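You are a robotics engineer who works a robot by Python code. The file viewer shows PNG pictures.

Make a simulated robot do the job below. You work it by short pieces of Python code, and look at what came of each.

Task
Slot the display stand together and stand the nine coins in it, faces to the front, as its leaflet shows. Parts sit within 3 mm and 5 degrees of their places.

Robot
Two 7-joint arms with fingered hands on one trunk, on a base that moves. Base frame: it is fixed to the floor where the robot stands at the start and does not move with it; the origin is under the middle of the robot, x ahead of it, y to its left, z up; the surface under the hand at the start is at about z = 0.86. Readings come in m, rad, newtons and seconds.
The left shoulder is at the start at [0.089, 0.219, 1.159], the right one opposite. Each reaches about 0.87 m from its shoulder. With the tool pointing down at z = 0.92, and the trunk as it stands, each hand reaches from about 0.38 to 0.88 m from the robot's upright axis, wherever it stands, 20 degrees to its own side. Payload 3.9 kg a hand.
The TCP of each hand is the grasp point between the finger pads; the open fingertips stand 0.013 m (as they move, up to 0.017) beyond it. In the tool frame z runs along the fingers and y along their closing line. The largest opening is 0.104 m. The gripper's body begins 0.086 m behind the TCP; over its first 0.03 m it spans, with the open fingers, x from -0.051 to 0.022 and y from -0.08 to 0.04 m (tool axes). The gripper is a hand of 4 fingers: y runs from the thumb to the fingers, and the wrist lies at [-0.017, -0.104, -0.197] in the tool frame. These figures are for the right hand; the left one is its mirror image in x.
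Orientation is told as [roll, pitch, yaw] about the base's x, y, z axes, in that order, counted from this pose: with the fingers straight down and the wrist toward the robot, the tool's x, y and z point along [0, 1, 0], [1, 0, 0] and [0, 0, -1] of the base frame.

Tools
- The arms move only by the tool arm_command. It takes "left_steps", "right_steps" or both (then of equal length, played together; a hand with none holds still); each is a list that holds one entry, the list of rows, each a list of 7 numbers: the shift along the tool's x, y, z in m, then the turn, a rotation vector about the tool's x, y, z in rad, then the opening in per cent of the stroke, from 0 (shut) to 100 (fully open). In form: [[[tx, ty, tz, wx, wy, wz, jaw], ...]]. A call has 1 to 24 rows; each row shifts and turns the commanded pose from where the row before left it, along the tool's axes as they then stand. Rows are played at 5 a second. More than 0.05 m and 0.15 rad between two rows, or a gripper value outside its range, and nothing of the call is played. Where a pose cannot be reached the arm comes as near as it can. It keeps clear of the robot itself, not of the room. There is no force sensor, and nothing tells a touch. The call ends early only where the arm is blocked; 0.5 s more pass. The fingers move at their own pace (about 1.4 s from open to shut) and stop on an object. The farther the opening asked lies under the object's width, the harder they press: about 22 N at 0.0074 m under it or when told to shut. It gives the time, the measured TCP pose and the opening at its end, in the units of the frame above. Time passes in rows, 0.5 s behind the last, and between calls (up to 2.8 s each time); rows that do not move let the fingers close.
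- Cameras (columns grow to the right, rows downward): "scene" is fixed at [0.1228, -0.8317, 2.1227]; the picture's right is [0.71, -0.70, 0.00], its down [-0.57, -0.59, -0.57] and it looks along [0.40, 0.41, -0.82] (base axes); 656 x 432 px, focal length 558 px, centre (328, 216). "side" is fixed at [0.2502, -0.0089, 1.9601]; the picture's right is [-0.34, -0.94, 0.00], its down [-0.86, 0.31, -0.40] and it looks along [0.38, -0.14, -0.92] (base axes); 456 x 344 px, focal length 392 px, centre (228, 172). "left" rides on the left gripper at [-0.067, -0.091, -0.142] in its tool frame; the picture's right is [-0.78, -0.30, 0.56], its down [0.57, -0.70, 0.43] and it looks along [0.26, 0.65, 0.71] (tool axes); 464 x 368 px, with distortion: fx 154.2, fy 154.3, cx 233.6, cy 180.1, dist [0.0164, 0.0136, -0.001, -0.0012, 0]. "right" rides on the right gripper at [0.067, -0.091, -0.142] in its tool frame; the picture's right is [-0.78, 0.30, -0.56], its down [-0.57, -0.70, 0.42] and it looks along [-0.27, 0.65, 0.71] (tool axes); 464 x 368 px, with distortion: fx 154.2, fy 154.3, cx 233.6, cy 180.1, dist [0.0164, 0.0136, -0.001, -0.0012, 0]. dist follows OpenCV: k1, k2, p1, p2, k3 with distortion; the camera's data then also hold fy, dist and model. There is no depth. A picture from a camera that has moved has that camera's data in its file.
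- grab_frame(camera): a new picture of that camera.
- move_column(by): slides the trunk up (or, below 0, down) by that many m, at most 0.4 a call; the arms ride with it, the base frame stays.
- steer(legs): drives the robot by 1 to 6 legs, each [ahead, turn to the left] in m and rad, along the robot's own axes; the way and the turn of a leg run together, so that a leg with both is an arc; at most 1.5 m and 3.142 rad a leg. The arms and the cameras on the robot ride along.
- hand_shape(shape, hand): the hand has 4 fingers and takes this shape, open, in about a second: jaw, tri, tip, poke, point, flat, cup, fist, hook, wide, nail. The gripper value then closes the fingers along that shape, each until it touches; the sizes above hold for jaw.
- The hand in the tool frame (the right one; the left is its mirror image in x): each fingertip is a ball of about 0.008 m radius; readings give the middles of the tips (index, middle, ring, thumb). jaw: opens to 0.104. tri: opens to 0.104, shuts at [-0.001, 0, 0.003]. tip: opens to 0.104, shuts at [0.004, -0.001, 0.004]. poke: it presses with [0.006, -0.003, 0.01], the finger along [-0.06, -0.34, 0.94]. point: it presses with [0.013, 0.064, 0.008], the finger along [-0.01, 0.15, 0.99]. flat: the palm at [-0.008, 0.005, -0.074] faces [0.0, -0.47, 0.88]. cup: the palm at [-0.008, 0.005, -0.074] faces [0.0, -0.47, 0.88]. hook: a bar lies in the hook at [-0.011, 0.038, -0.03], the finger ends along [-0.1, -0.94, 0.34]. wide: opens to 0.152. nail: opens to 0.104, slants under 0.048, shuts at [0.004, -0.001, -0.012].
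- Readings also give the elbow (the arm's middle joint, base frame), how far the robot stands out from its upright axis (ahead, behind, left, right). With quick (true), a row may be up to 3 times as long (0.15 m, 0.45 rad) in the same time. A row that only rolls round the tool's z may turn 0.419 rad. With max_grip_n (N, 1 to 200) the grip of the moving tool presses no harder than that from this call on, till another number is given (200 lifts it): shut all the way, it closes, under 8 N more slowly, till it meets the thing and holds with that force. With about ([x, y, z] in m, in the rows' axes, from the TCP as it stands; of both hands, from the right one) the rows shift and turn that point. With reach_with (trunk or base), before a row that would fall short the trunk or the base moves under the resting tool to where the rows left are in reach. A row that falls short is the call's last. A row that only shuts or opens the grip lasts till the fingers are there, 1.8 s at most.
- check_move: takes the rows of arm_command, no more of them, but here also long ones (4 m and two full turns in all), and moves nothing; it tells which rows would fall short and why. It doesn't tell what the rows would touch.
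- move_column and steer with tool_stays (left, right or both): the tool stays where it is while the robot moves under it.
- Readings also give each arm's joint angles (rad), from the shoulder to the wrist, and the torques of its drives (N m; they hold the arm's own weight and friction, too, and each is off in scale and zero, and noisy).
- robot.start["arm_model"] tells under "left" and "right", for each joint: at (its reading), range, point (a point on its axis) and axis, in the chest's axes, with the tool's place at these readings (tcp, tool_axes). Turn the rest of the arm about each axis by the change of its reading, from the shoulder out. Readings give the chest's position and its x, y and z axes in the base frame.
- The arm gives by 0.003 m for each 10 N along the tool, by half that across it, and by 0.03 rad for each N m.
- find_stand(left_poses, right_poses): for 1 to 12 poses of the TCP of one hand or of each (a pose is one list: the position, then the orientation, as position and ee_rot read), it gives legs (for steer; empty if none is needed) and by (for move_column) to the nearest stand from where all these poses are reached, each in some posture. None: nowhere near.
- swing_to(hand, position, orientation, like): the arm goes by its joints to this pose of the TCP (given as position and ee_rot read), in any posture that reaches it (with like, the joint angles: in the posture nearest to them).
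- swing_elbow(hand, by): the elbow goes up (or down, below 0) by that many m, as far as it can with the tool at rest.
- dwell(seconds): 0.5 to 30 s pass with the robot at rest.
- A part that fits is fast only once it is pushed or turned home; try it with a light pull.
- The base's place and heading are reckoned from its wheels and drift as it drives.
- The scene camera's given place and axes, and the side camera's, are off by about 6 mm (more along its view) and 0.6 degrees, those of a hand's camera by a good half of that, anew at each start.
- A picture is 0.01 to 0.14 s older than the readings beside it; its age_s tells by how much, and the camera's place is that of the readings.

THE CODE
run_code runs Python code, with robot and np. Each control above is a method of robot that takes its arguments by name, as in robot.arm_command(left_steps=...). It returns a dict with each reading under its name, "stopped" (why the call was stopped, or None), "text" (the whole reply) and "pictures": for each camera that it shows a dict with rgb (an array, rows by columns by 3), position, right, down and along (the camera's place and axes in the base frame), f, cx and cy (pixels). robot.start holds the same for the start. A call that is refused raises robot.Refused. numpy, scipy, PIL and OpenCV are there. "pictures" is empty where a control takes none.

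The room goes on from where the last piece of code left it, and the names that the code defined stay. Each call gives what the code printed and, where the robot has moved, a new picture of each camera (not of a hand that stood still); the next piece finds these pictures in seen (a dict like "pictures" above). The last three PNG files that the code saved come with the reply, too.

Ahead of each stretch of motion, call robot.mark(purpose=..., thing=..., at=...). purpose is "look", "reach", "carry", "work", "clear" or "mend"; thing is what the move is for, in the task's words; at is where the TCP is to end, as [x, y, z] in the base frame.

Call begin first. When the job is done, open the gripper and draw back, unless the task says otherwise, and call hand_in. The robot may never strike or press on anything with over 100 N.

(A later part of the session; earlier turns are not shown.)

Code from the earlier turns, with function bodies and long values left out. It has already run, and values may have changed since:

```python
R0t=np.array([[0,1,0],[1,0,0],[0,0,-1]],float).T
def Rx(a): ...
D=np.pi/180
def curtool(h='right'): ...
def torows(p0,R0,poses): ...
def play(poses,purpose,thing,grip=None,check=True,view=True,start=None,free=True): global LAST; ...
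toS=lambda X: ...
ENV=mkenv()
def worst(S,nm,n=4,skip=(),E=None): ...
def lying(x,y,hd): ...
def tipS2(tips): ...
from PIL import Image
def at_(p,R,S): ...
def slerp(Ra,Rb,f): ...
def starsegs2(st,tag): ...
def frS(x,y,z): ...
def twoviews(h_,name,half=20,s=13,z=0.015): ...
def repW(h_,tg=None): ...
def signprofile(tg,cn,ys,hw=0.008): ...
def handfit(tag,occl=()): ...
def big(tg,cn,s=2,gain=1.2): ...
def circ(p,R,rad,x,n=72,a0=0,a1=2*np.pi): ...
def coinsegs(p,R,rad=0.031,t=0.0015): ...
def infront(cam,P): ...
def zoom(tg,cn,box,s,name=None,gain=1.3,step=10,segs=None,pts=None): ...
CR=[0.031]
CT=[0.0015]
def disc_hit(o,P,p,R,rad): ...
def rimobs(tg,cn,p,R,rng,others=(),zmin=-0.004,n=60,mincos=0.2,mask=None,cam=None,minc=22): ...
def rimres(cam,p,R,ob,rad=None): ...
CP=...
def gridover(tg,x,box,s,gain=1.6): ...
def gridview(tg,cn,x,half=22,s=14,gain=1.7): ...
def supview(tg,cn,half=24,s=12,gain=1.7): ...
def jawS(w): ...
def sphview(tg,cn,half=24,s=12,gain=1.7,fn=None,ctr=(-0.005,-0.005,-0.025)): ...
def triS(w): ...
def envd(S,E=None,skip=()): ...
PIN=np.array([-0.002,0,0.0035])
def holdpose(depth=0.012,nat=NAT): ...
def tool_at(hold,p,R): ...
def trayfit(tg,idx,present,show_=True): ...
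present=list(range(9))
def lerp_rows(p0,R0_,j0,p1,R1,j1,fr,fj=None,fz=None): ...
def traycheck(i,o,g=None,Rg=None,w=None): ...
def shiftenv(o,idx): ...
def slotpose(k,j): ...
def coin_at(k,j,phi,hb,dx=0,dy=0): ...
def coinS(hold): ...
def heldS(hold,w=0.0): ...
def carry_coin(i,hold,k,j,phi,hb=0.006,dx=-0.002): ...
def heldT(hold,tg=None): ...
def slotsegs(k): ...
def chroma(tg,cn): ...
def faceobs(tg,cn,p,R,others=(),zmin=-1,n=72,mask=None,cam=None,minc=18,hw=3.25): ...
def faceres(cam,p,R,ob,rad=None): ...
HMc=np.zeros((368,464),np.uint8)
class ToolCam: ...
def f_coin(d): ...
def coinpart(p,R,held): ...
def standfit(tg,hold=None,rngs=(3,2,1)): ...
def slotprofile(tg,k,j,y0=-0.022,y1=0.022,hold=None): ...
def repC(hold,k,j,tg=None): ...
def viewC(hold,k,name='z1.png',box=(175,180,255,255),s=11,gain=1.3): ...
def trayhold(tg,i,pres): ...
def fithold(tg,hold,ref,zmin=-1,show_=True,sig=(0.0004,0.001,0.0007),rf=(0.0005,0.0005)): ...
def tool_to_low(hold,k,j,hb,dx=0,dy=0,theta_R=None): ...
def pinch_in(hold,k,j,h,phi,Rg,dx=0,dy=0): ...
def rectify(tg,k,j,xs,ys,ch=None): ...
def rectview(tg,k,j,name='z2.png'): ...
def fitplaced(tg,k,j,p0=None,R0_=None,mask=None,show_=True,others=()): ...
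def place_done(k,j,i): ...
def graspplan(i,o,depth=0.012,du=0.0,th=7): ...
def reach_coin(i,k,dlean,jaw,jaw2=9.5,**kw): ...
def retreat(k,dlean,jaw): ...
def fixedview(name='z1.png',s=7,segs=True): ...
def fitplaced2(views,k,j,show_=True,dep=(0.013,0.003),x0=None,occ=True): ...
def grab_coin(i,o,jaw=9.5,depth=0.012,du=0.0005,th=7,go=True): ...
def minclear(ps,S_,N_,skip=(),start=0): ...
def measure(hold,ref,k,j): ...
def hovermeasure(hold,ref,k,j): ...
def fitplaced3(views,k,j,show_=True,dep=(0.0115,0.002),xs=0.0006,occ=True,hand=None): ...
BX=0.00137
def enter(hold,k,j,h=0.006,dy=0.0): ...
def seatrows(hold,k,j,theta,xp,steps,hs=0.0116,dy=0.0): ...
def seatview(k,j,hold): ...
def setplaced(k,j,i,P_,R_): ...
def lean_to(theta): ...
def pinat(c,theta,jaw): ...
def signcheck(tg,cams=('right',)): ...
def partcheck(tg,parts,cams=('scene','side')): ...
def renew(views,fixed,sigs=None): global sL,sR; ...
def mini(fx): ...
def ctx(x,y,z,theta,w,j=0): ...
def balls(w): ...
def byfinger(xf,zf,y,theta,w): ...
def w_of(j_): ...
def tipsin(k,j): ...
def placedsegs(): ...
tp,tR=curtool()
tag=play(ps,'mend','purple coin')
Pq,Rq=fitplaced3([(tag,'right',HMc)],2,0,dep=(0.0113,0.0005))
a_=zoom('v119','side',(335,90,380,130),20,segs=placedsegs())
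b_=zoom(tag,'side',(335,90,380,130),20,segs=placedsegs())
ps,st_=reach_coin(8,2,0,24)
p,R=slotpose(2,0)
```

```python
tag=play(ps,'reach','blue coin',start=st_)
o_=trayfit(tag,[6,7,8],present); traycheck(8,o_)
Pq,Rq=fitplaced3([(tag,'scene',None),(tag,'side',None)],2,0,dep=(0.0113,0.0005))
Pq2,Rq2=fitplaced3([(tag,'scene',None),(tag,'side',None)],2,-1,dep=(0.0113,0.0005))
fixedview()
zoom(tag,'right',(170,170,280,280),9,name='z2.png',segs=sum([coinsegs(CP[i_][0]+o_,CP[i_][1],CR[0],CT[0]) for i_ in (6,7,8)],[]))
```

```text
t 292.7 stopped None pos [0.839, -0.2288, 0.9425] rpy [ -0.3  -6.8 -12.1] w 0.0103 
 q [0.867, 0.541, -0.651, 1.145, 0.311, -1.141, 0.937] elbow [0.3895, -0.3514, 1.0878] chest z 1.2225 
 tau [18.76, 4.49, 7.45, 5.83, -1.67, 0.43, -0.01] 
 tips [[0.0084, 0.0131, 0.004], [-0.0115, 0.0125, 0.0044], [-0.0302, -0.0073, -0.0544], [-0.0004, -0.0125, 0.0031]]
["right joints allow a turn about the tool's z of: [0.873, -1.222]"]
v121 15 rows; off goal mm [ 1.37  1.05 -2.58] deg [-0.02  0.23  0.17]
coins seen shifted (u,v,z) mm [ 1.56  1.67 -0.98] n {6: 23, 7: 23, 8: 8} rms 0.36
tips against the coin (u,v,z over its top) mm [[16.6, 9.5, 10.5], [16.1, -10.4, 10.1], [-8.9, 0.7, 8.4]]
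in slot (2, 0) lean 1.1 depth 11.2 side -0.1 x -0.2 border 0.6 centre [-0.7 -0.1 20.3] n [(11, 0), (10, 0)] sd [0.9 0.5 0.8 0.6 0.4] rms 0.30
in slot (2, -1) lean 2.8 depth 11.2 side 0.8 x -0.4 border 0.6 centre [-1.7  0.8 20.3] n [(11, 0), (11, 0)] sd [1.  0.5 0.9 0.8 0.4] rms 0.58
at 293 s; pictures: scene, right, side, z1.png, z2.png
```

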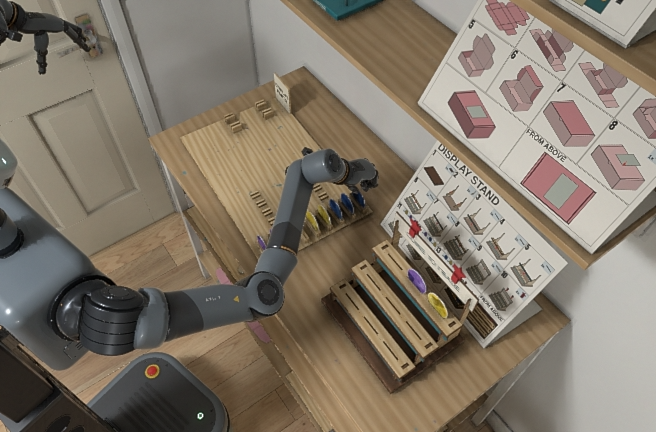

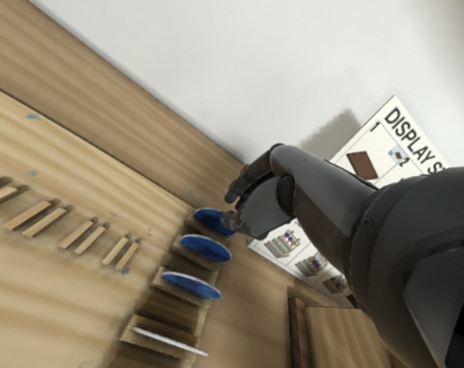

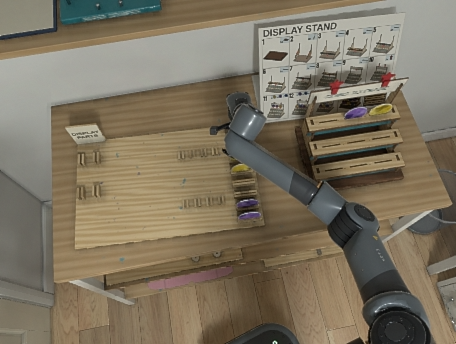

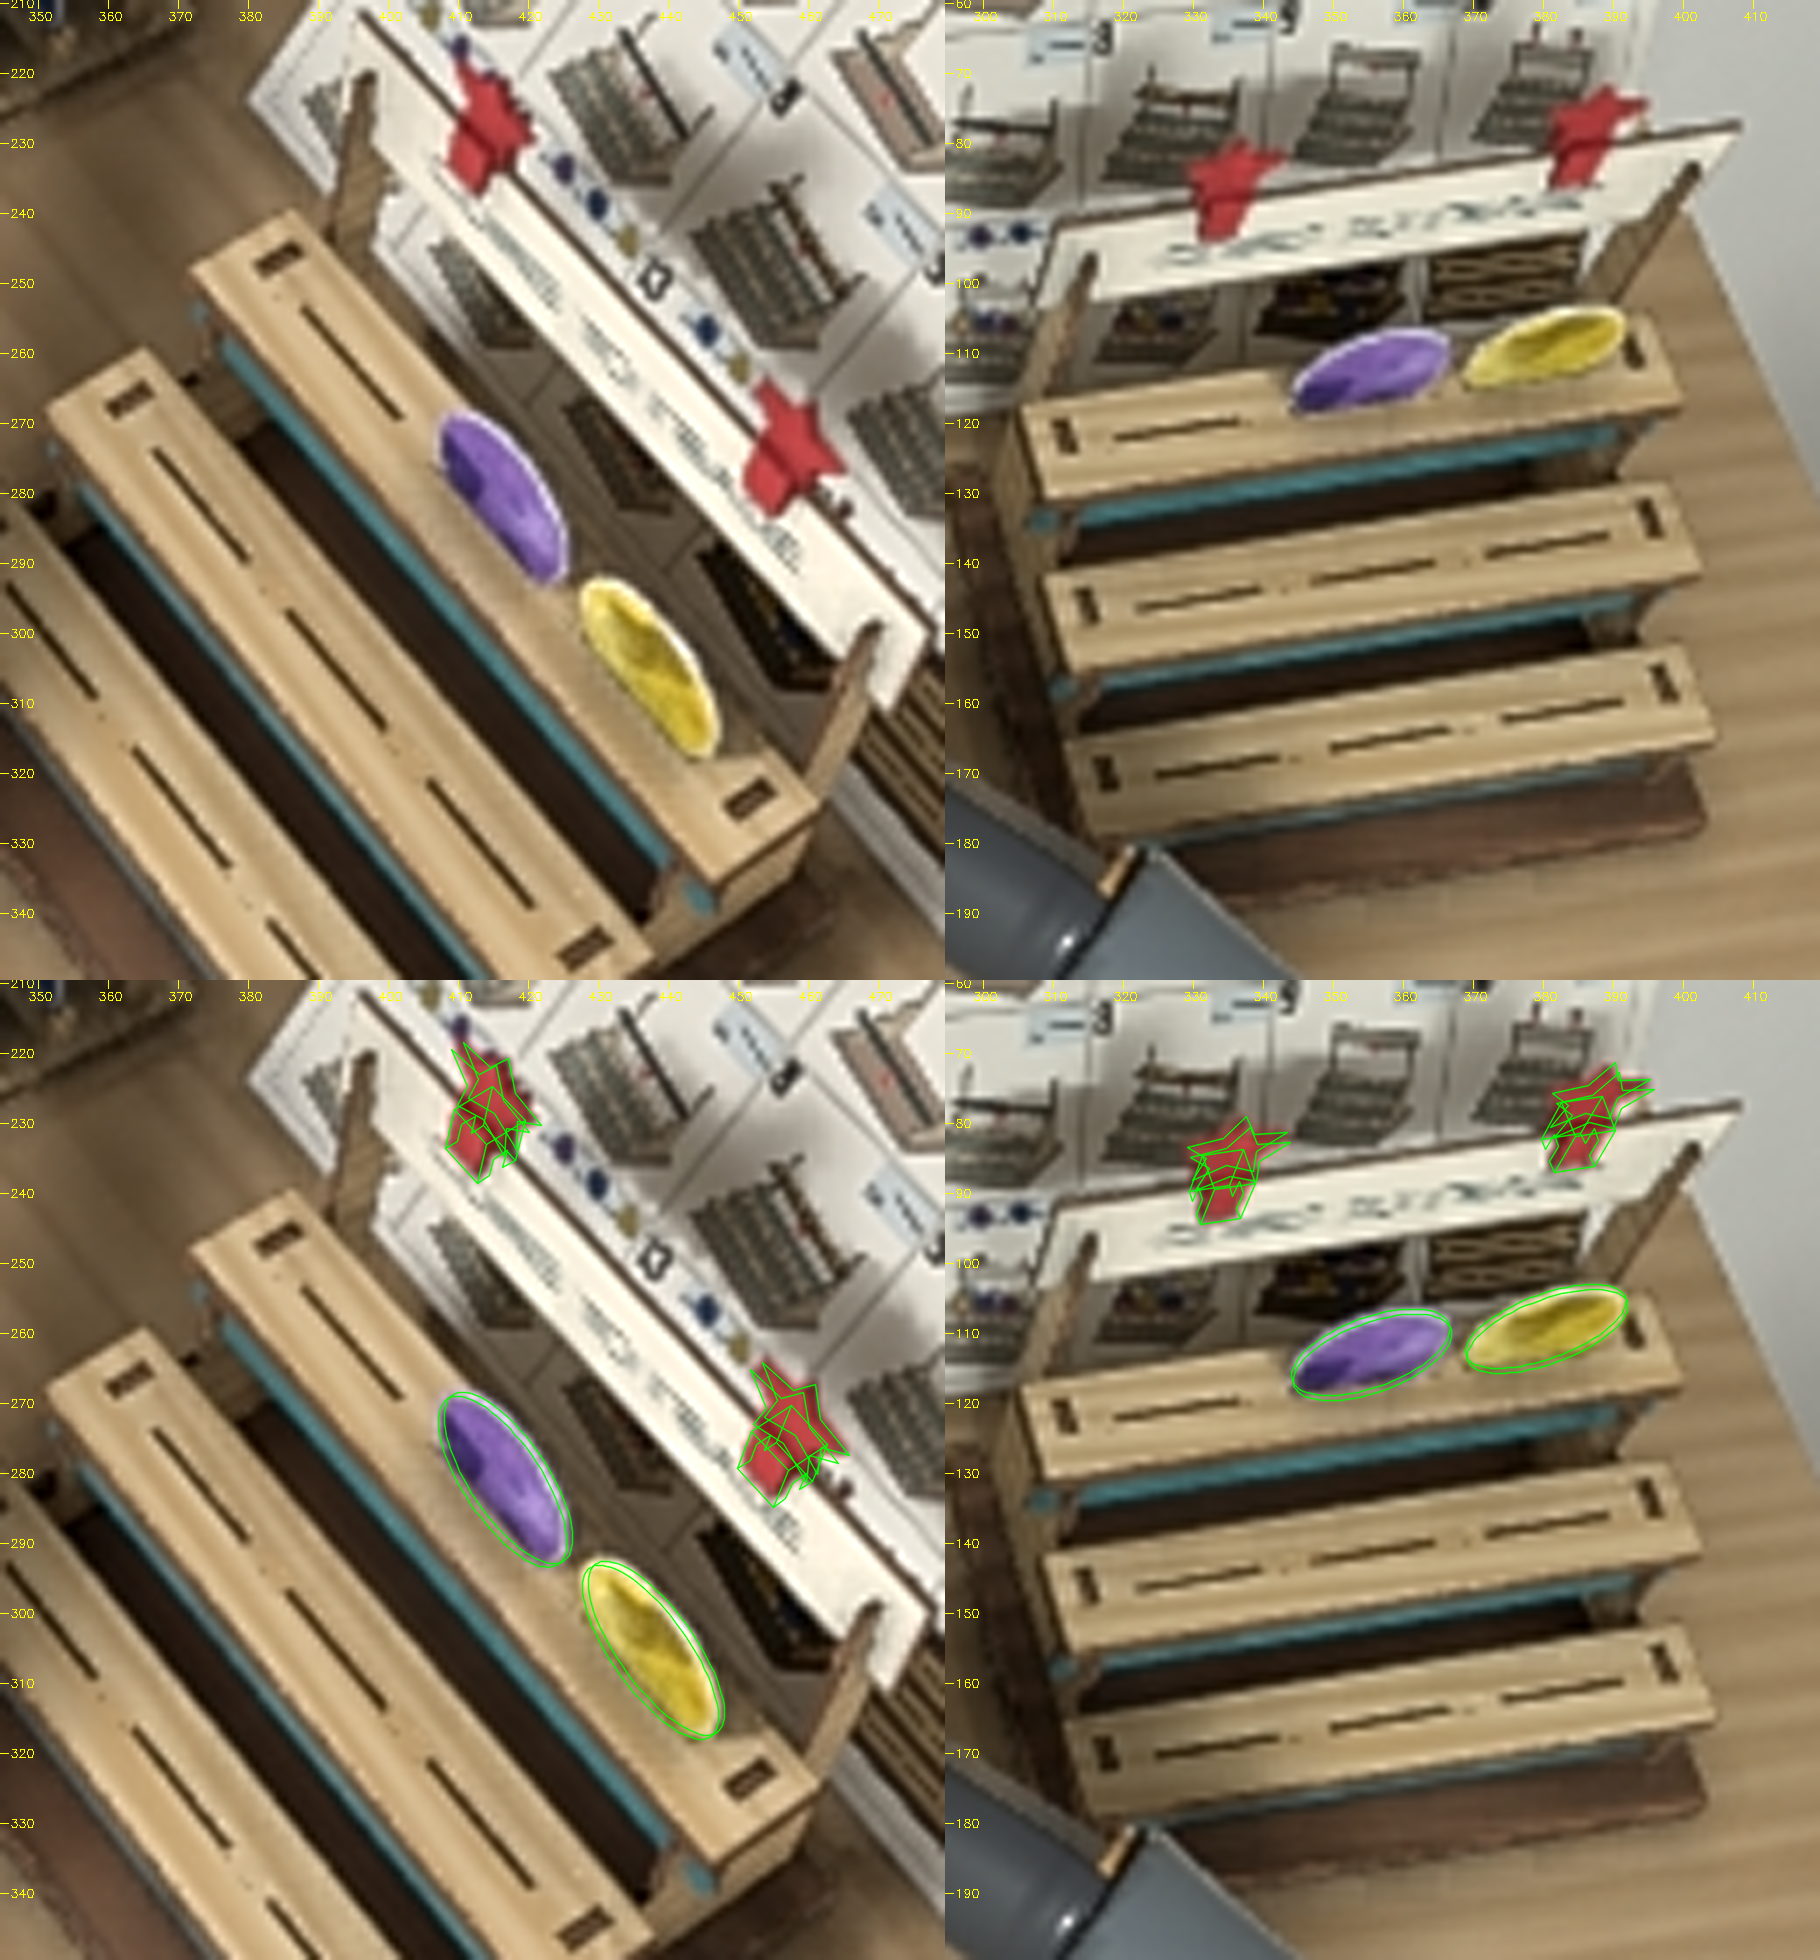

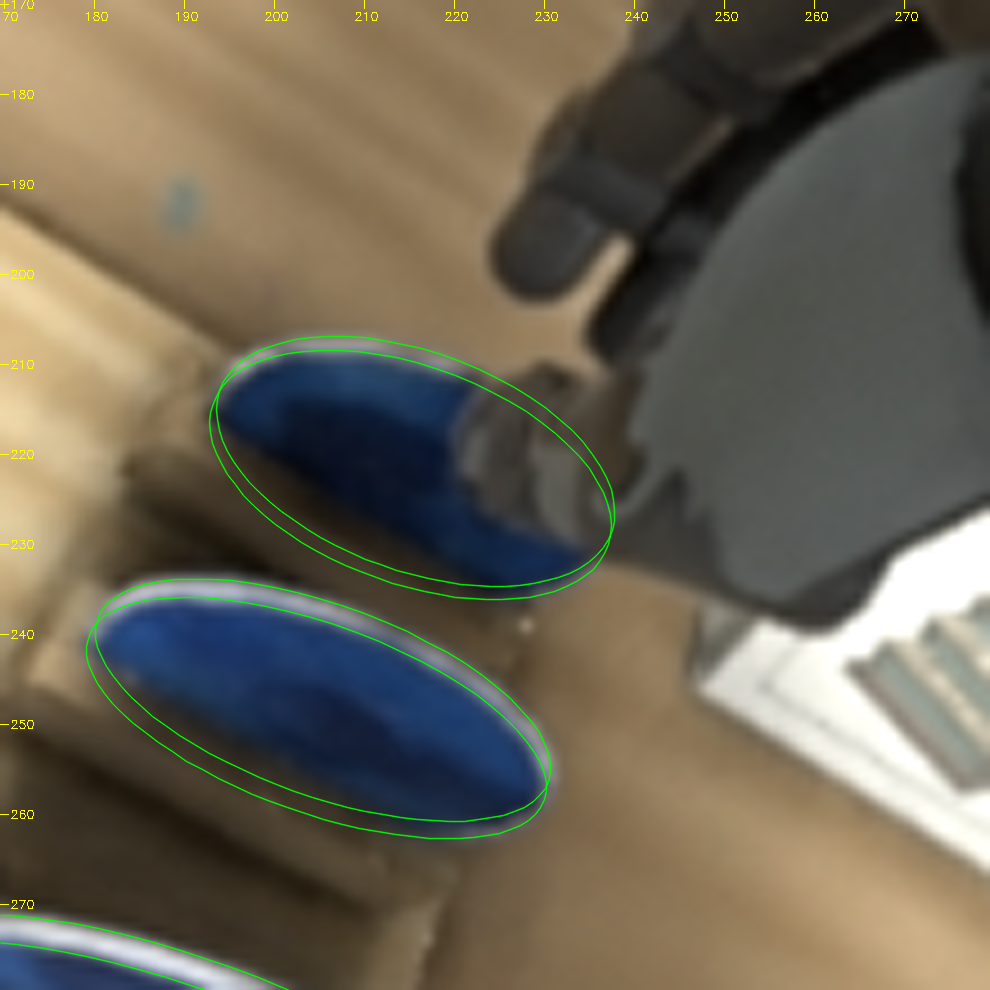

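```python
setplaced(2,0,2,Pq,Rq)
i=8;k=2;j=1
tag=grab_coin(i,o_)
present.remove(i); ENV.pop('coin%d'%i); h0=trayhold(tag,i,present); ref=(PIN-h0[0])@h0[1]
print(ref*1000)
zoom(tag,'right',(170,170,280,280),9,name='z2.png',segs=coinsegs(*heldT(h0),CR[0],CT[0]))
```

```text
move [ -3.1   0.9 -21.5] clear: thumb-coin7 2; thumb-holders 13; index-holders 15
t 295.1 stopped None pos [0.8363, -0.2287, 0.9223] rpy [ -0.3  -6.8 -12.1] w 0.002 
 q [0.845, 0.524, -0.661, 1.121, 0.286, -1.103, 0.956] elbow [0.3846, -0.3526, 1.0775] chest z 1.2225 
 tau [17.82, 4.3, 7.31, 6.08, -1.87, 0.39, 0.08] 
 tips [[0.0069, 0.0058, 0.0031], [-0.0112, 0.0057, 0.0037], [-0.03, -0.0069, -0.0587], [-0.0008, -0.0067, 0.0023]]
["right joints allow a turn about the tool's z of: [0.873, -1.222]"]
v122 5 rows; off goal mm [ 0.54 -0.    1.1 ] deg [-0.06  0.27  0.06]
coins seen shifted (u,v,z) mm [ 2.01  0.43 -1.1 ] n {5: 20, 6: 23, 7: 11} rms 1.02
in tray: hold [-2.5 -2.9 23.4] pitch 9.1 yaw 0.2 PIN in coin: depth 11.4 side 0.6 off -0.3 tips mid [-1.5 -0.5  2.8] n 19 moved [ 0.3 -0.2  0.   2.3 -0.1]
[-0.257   0.5598 20.1378]
at 295 s; pictures: scene, right, side, z2.png
```

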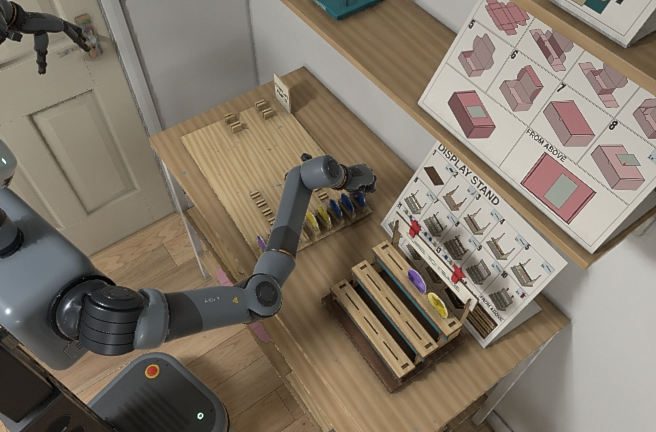

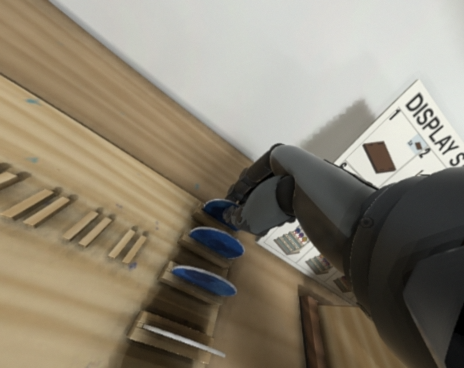

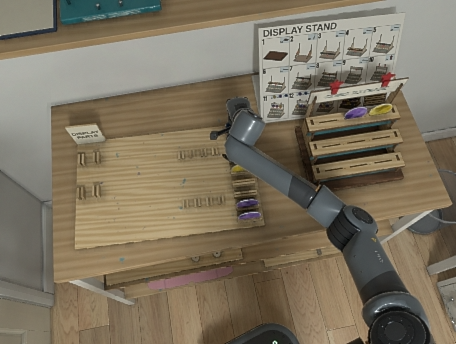

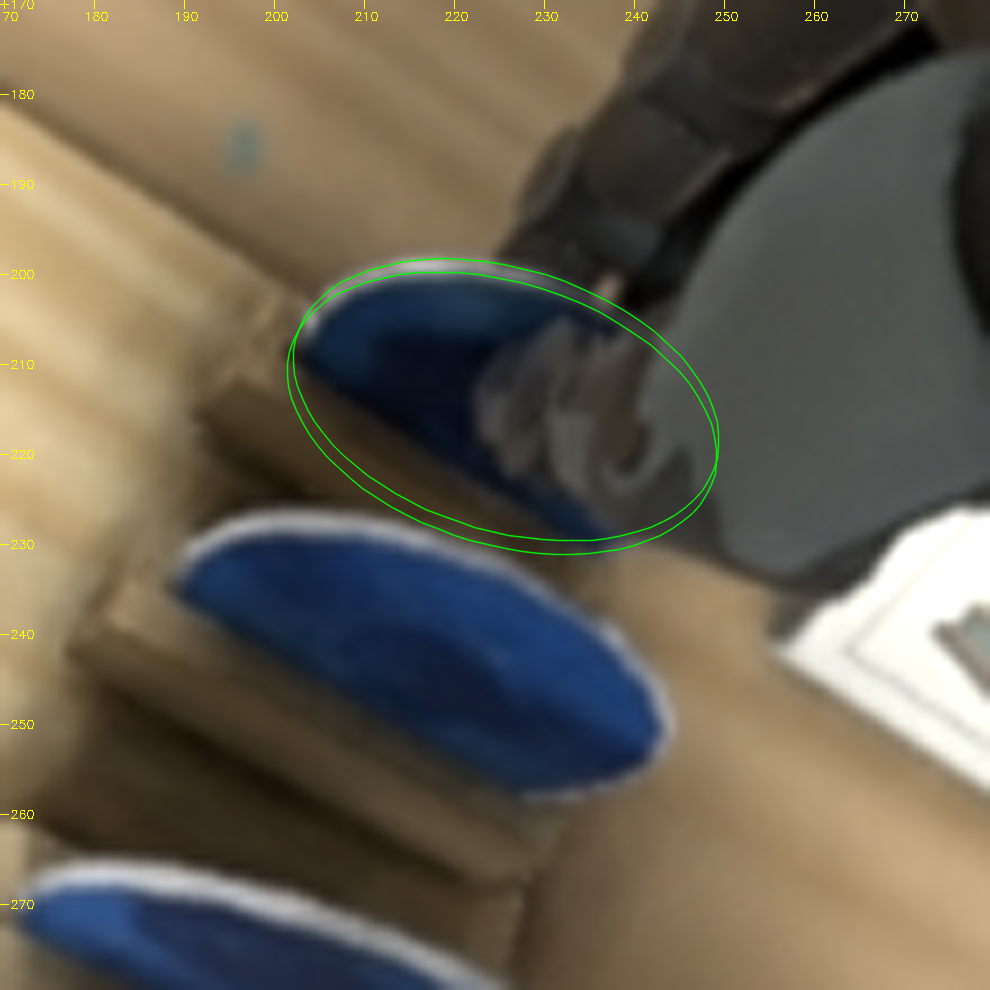

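```python
def natural(hold,ref,nat=6.5):
    Rn=Rx(nat*D)@R0t
    return (PIN-Rn@ref,Rn)
hn=natural(h0,ref*np.array([0,1,1]))
print(hn[0]*1000)
S_,N_=heldS(hn)
p,R=slotpose(2,1)
for phi in (13,16,18,20,22):
    g_,Rg_=tool_at(hn,*coin_at(2,1,phi,0.0045,0.0003))
    print('phi',phi,'theta %.1f'%(np.arcsin(Rg_[2,1])/D),'pin',np.round(R.T@(g_+Rg_@PIN-p)*1000,1),worst(at_(g_,Rg_,S_),N_,4,skip=('shelf2',)))
    g2,R2=pinch_in(hn,2,1,0.006,11.0,Rg_,dx=BX)
    print('     6 in',np.round(R.T@(g2+R2@PIN-p)*1000,1),worst(at_(g2,R2,S_),N_,4,skip=('shelf2',)))
tp,tR=curtool(); 
def pose_pin(k,j,x,y,z,theta):
    p_,R_=slotpose(k,j); Rn=tool_at(holdpose(0.012,0.0),*coin_at(k,j,theta,0.0))[1]
    return p_+R_@np.array([x,y,z])/1000-Rn@PIN,Rn
for th_ in (22,25,28,31):
    for w_ in (0.0,0.009):
        g2,R2=pose_pin(2,1,-2.0,0,40,th_); S2,N2=triS(w_)
        print('seat',th_,w_,worst(at_(g2,R2,S2),N2,4))
g2,R2=pose_pin(2,-1,-2.9,-5,39.4,25); print('ref right',worst(at_(g2,R2,triS(0.009)[0]),triS(0.009)[1],6,skip=('placed2-1',)))
```

```text
[-2.5598 -2.2797 23.5084]
phi 13 theta 19.5 pin [-11.3   0.6  54.9] middle-clipL 8; COIN-placed20 13; middle-starL 13; middle-sign 14
     6 in [-7.9  0.6 44.8] middle-clipL 5; middle-sign 10; COIN-placed20 11; middle-starL 13
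phi 16 theta 22.5 pin [-14.    0.6  54.2] middle-clipL 13; COIN-placed20 13; middle-starL 18; middle-sign 19
     6 in [-7.9  0.6 44.8] middle-clipL 7; COIN-placed20 11; middle-sign 13; middle-starL 15
phi 18 theta 24.5 pin [-15.7   0.6  53.7] COIN-placed20 14; middle-clipL 16; middle-starL 21; COIN-riser2 22
     6 in [-7.9  0.6 44.8] middle-clipL 9; COIN-placed20 11; middle-sign 14; middle-starL 16
phi 20 theta 26.5 pin [-17.4   0.6  53.1] COIN-placed20 14; middle-clipL 20; COIN-riser2 22; middle-starL 25
     6 in [-7.9  0.6 44.8] middle-clipL 10; COIN-placed20 11; middle-sign 16; middle-starL 17
phi 22 theta 28.5 pin [-19.1   0.6  52.4] COIN-placed20 14; COIN-riser2 22; middle-clipL 23; middle-starL 28
     6 in [-7.9  0.6 44.8] COIN-placed20 11; middle-clipL 12; middle-sign 18; middle-starL 19
seat 22 0.0 middle-clipL 2; middle-sign 6; middle-starL 12; index-clipL 13
seat 22 0.009 middle-clipL -2; middle-sign 3; middle-starL 9; index-clipL 9
seat 25 0.0 middle-clipL 4; middle-sign 9; middle-starL 14; index-clipL 15
seat 25 0.009 middle-clipL -0; middle-sign 5; middle-starL 10; index-clipL 11
seat 28 0.0 middle-clipL 6; middle-sign 11; middle-starL 15; index-sign 17
seat 28 0.009 middle-clipL 2; middle-sign 7; middle-starL 11; index-sign 13
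seat 31 0.0 middle-clipL 8; middle-sign 13; middle-starL 17; index-sign 18
seat 31 0.009 middle-clipL 5; middle-sign 9; middle-starL 13; index-sign 14
ref right middle-clipR 4; middle-sign 6; index-clipR 10; index-sign 13; middle-starR 14; ring-post-1 16
at 295 s; pictures: none, as the robot has not moved
```

```python
ps,st_=carry_coin(i,hn,k,j,15,hb=0.0045,dx=0.0003)
for q_ in ps: print(np.round(toS(q_[0])*1000,1),round(np.arcsin(q_[1][2,1])/D,1))
minclear(ps,*heldS(hn),start=3)
minclear(ps[:-2],*heldS(hn),start=3)
```

```text
[137.9 330.   51.6] 7.1
[137.9 330.   62. ] 7.1
[137.6 329.7  87.2] 7.1
[126.5 316.6 116.1] 8.3
[100.5 285.9 134.4] 11.0
[ 73.9 254.6 152.1] 13.7
[ 47.3 223.2 169.8] 16.4
[ 27.  189.2 183.3] 18.9
[ 23.3 148.1 185.4] 20.5
[ 28.1 108.7 181. ] 21.4
[ 34.3  85.9 172.5] 21.5
[ 37.2  76.7 168.5] 21.5
margin 0.43; COIN-shelf2 4@11; middle-clipL 11@11; COIN-placed20 13@11; middle-starL 17@11; middle-sign 17@11
margin 0.43; COIN-shelf2 17@9
at 295 s; pictures: none, as the robot has not moved
```

```python
tag=play(ps,'carry','blue coin',start=st_)
hold=hovermeasure(hn,ref*np.array([0,1,1]),k,j)
```

```text
t 298.0 stopped None pos [0.6966, -0.4612, 1.0462] rpy [  0.  -21.4  -9.6] w 0.0015 
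 q [0.051, 1.038, 0.023, 1.969, 0.457, -1.019, 0.742] elbow [0.2054, -0.5294, 1.0799] chest z 1.2249 
 tau [9.19, 7.84, 10.23, 4.86, -1.77, 0.57, 0.08] 
 tips [[0.0068, 0.0062, 0.0032], [-0.011, 0.0046, 0.0036], [-0.0295, -0.0048, -0.063], [0.0008, -0.0069, 0.0019]]
["right joints allow a turn about the tool's z of: [1.571, -3.665]"]
v123 12 rows; off goal mm [3.06 0.65 1.77] deg [0.15 0.04 0.2 ]
hold [-2.7 -1.7 23.2] pitch 4.9 yaw -6.5 depth 11.8 side 0.9 off -0.1 border 0.80 n 14 52 rms 0.40 sd [0.3 0.3 0.5 0.5 0.8 0.3]
d_v123right [-1.55 -2.55  0.54 -1.03 -1.91 -2.24] sd [0.03 0.07 0.08 0.76 0.39 0.17]
lowest point in slot frame [ 1.71 -2.3   4.7 ] x at mouth 3.10 lean 16.5 yaw -6.7
slit [[-0.09, 4.05, 23.0]]
at 298 s; pictures: scene, right, side, z1.png, z2.png
```

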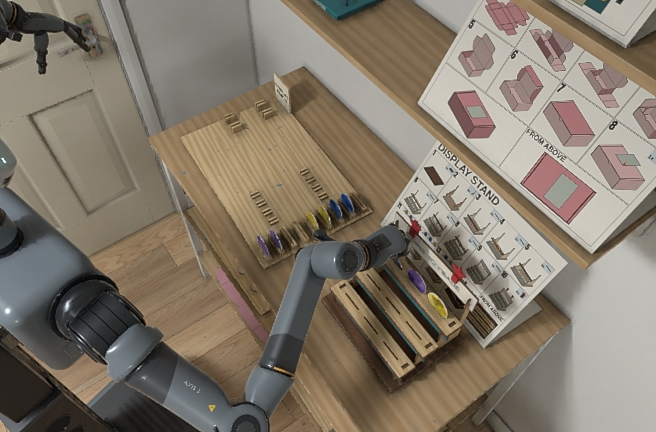

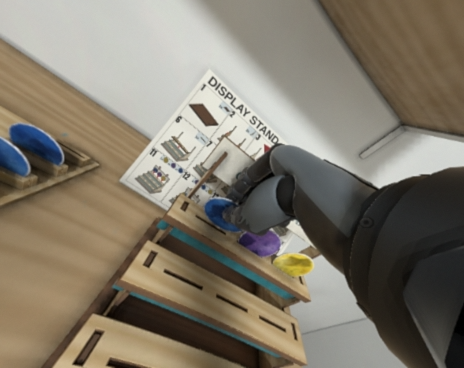

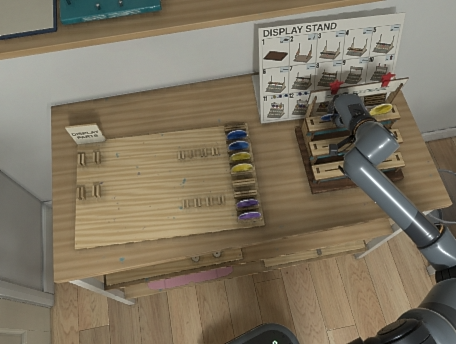

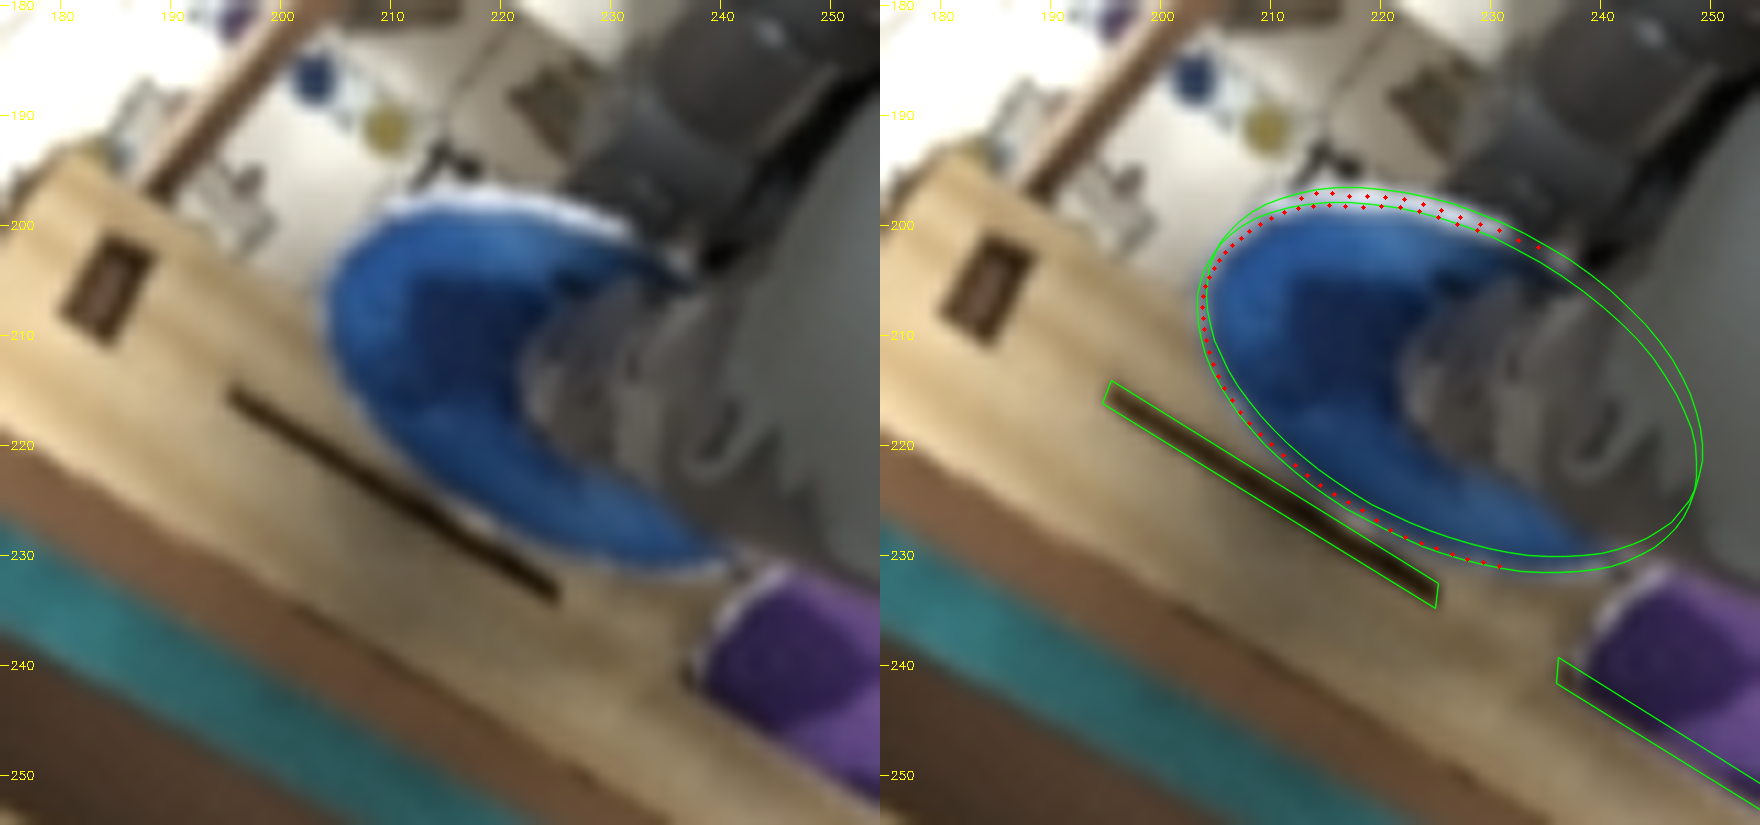

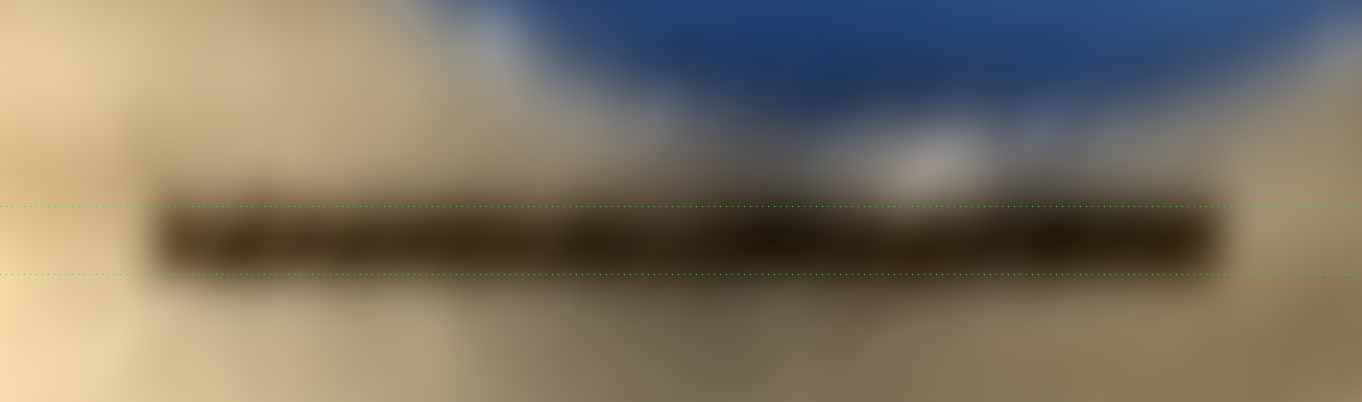

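```python
ps,so=enter(hold,k,j)
minclear(ps,*heldS(hold),skip=('shelf2',))
print(np.round(torows(*curtool(),ps),4))
```

```text
lowest point in slot frame [ 1.71 -2.3   4.7 ] x at mouth 3.10 lean 16.5 yaw -6.7
slit -0.09 [[-0.6, 0.4, -1.8], [-0.8, 0.4, -3.7], [-0.8, 0.4, -6.7], [4.6, 0.4, -9.4]]
margin 0.54; middle-clipL 6@3; middle-sign 11@3; COIN-placed20 11@3; middle-starL 14@3; COIN-riser2 18@2; index-clipL 19@3
[[ 0.0004 -0.0013  0.0015  0.0001  0.043  -0.1088  0.    ]
 [ 0.0001 -0.0008  0.0017  0.      0.      0.      0.    ]
 [-0.     -0.0011  0.0028  0.      0.      0.      0.    ]
 [-0.0006  0.004   0.0045  0.      0.      0.      0.    ]]
at 298 s; pictures: none, as the robot has not moved
```

```python
def soften(ps,hold):
    tp,tR=curtool(); c0=tp+tR@hold[0]; c1=ps[0][0]+ps[0][1]@hold[0]
    Rm=slerp(tR,ps[0][1],0.6); cm=c0+(c1-c0)*np.array([0.6,0.6,0.4])
    return [(cm-Rm@hold[0],Rm,0)]+ps
tag=play(soften(ps,hold),'carry','blue coin')
standfit(tag,hold)
hh=fithold(tag,hold,ref*np.array([0,1,1]),zmin=-0.022,rf=(0.0008,0.0004)); repC(hh,k,j); viewC(hh,k); rectview(tag,k,j)
print(tipsin(k,j))
```

```text
t 299.3 stopped None pos [0.7, -0.4607, 1.0358] rpy [ -0.1 -21.5  -3. ] w 0.0015 
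 q [0.03, 1.063, 0.035, 1.939, 0.583, -0.913, 0.613] elbow [0.199, -0.5335, 1.0879] chest z 1.2249 
 tau [8.72, 8.21, 10.51, 4.62, -1.52, 0.59, 0.07] 
 tips [[0.0068, 0.0062, 0.0032], [-0.011, 0.0046, 0.0036], [-0.0295, -0.0048, -0.063], [0.0008, -0.0069, 0.0019]]
["right joints allow a turn about the tool's z of: [1.745, -3.491]"]
v124 5 rows; off goal mm [2.1  2.77 1.53] deg [ 0.1   0.12 -0.01]
d_v124right [-1.22 -2.26 -0.38 -0.45 -2.5  -1.47] sd [0.03 0.06 0.08 0.72 0.38 0.18]
hold [-2.4 -3.3 23.3] pitch 9.5 yaw -7.3 depth 11.5 side 0.8 off -0.0 border 0.87 n 12 33 rms 0.34 sd [0.4 0.3 0.5 0.9 0.9 0.3]
lowest point in slot frame [ 1.52  0.87 -5.85] x at mouth 0.29 lean 11.9 yaw -0.8
[[-4.5, 10.3, 47.2], [-3.8, -7.6, 46.3], [-16.4, 2.8, 43.6]]
at 299 s; pictures: scene, right, side, z1.png, z2.png
```

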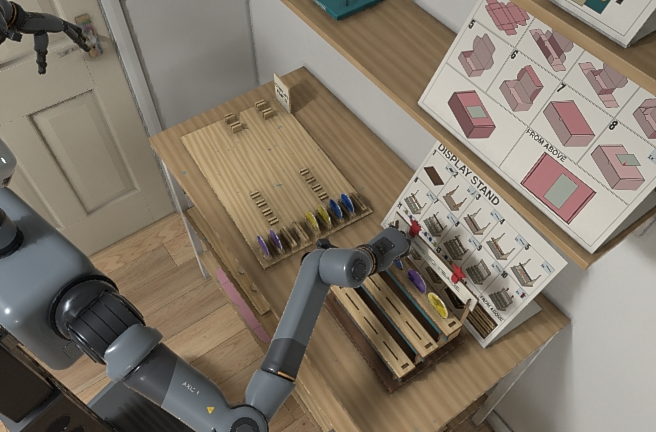

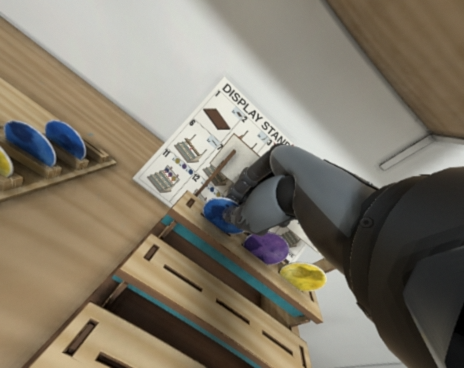

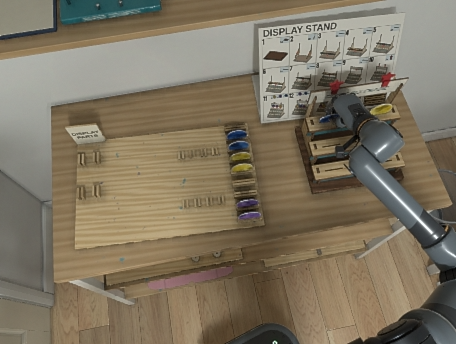

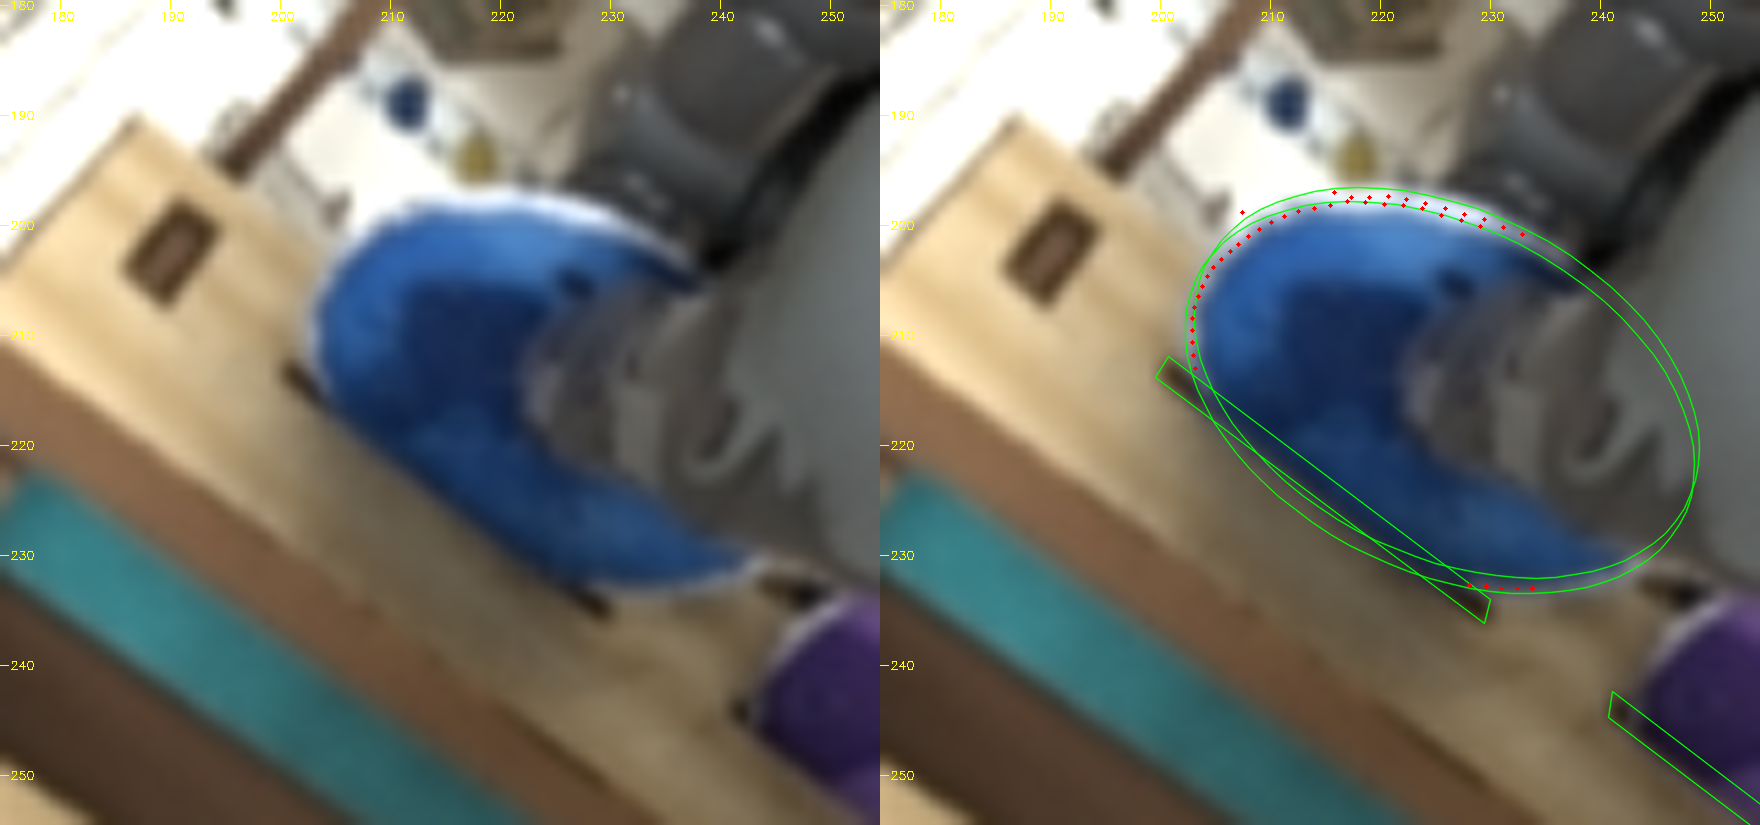

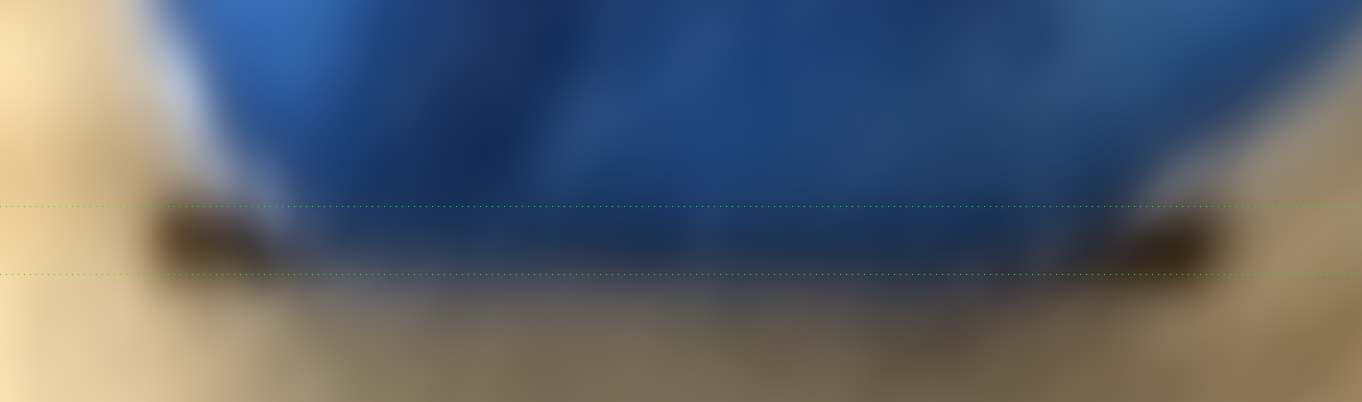

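```python
ps=seatrows(hh,k,j,31,-0.0026,[(0.4,0.35),(0.75,0.7),(1,1)],hs=0.0113,dy=-0.0004)
for q_ in ps:
    print(worst(at_(q_[0],q_[1],triS(0.0)[0]),triS(0.0)[1],3),'|',worst(at_(q_[0],q_[1],triS(0.0073)[0]),triS(0.0073)[1],3))
minclear(ps,*triS(0.0))
print(np.round(torows(*curtool(),ps),4))
```

```text
pinch [-9.1  0.9 44.7] -> [-2.6  0.4 40.3] lean 21.5
middle-clipL 7; middle-sign 13; middle-starL 15 | middle-clipL 4; middle-sign 10; middle-starL 12
middle-clipL 8; middle-sign 13; middle-starL 16 | middle-clipL 5; middle-sign 10; middle-starL 12
middle-clipL 8; middle-sign 12; middle-starL 16 | middle-clipL 5; middle-sign 9; middle-starL 13
margin 0.56; middle-clipL 7@0; middle-sign 12@2; middle-starL 15@0; index-sign 20@2
[[-0.0005  0.0016  0.0024 -0.0659 -0.0072 -0.0028  0.    ]
 [-0.0004  0.0012  0.0024 -0.0577 -0.0063 -0.0024  0.    ]
 [-0.0003  0.0006  0.0019 -0.0412 -0.0045 -0.0017  0.    ]]
at 299 s; pictures: none, as the robot has not moved
```

```python
tag=play(ps,'carry','blue coin',grip=6)
Pq,Rq=seatview(k,j,hh)
```

```text
t 301.0 stopped None pos [0.7062, -0.4624, 1.0321] rpy [ -1.2 -30.7  -2.5] w 0.0007 
 q [-0.031, 0.942, 0.049, 1.934, 0.363, -0.742, 0.635] elbow [0.1819, -0.5157, 1.0563] chest z 1.2249 
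 tau [8.15, 7.38, 9.48, 5.01, -1.35, 0.48, -0.02] 
 tips [[0.0072, 0.008, 0.0037], [-0.0106, 0.006, 0.0037], [-0.0299, -0.0041, -0.0639], [0.0001, -0.0083, 0.0019]]
["right joints allow a turn about the tool's z of: [3.665, -0.524]"]
v125 3 rows; off goal mm [3.81 2.5  1.11] deg [0.29 0.23 0.2 ]
d_v125right [-1.96 -2.07 -0.73  0.03 -0.82 -2.08] sd [0.03 0.04 0.09 0.71 0.45 0.19]
pinch in slot frame [-1.75  0.55 40.15]
in slot (2, 1) lean 2.7 depth 11.0 side 0.7 x 0.2 border 0.6 centre [-1.   0.7 20.6] n [(13, 24)] sd [1.3 0.6 0.3 0.6 0.2] rms 0.50
tips across the slot [[4.1, 10.6, 43.9], [4.5, -7.3, 43.2], [-9.9, 1.7, 37.3]]
at 301 s; pictures: scene, right, side, z1.png, z2.png
```

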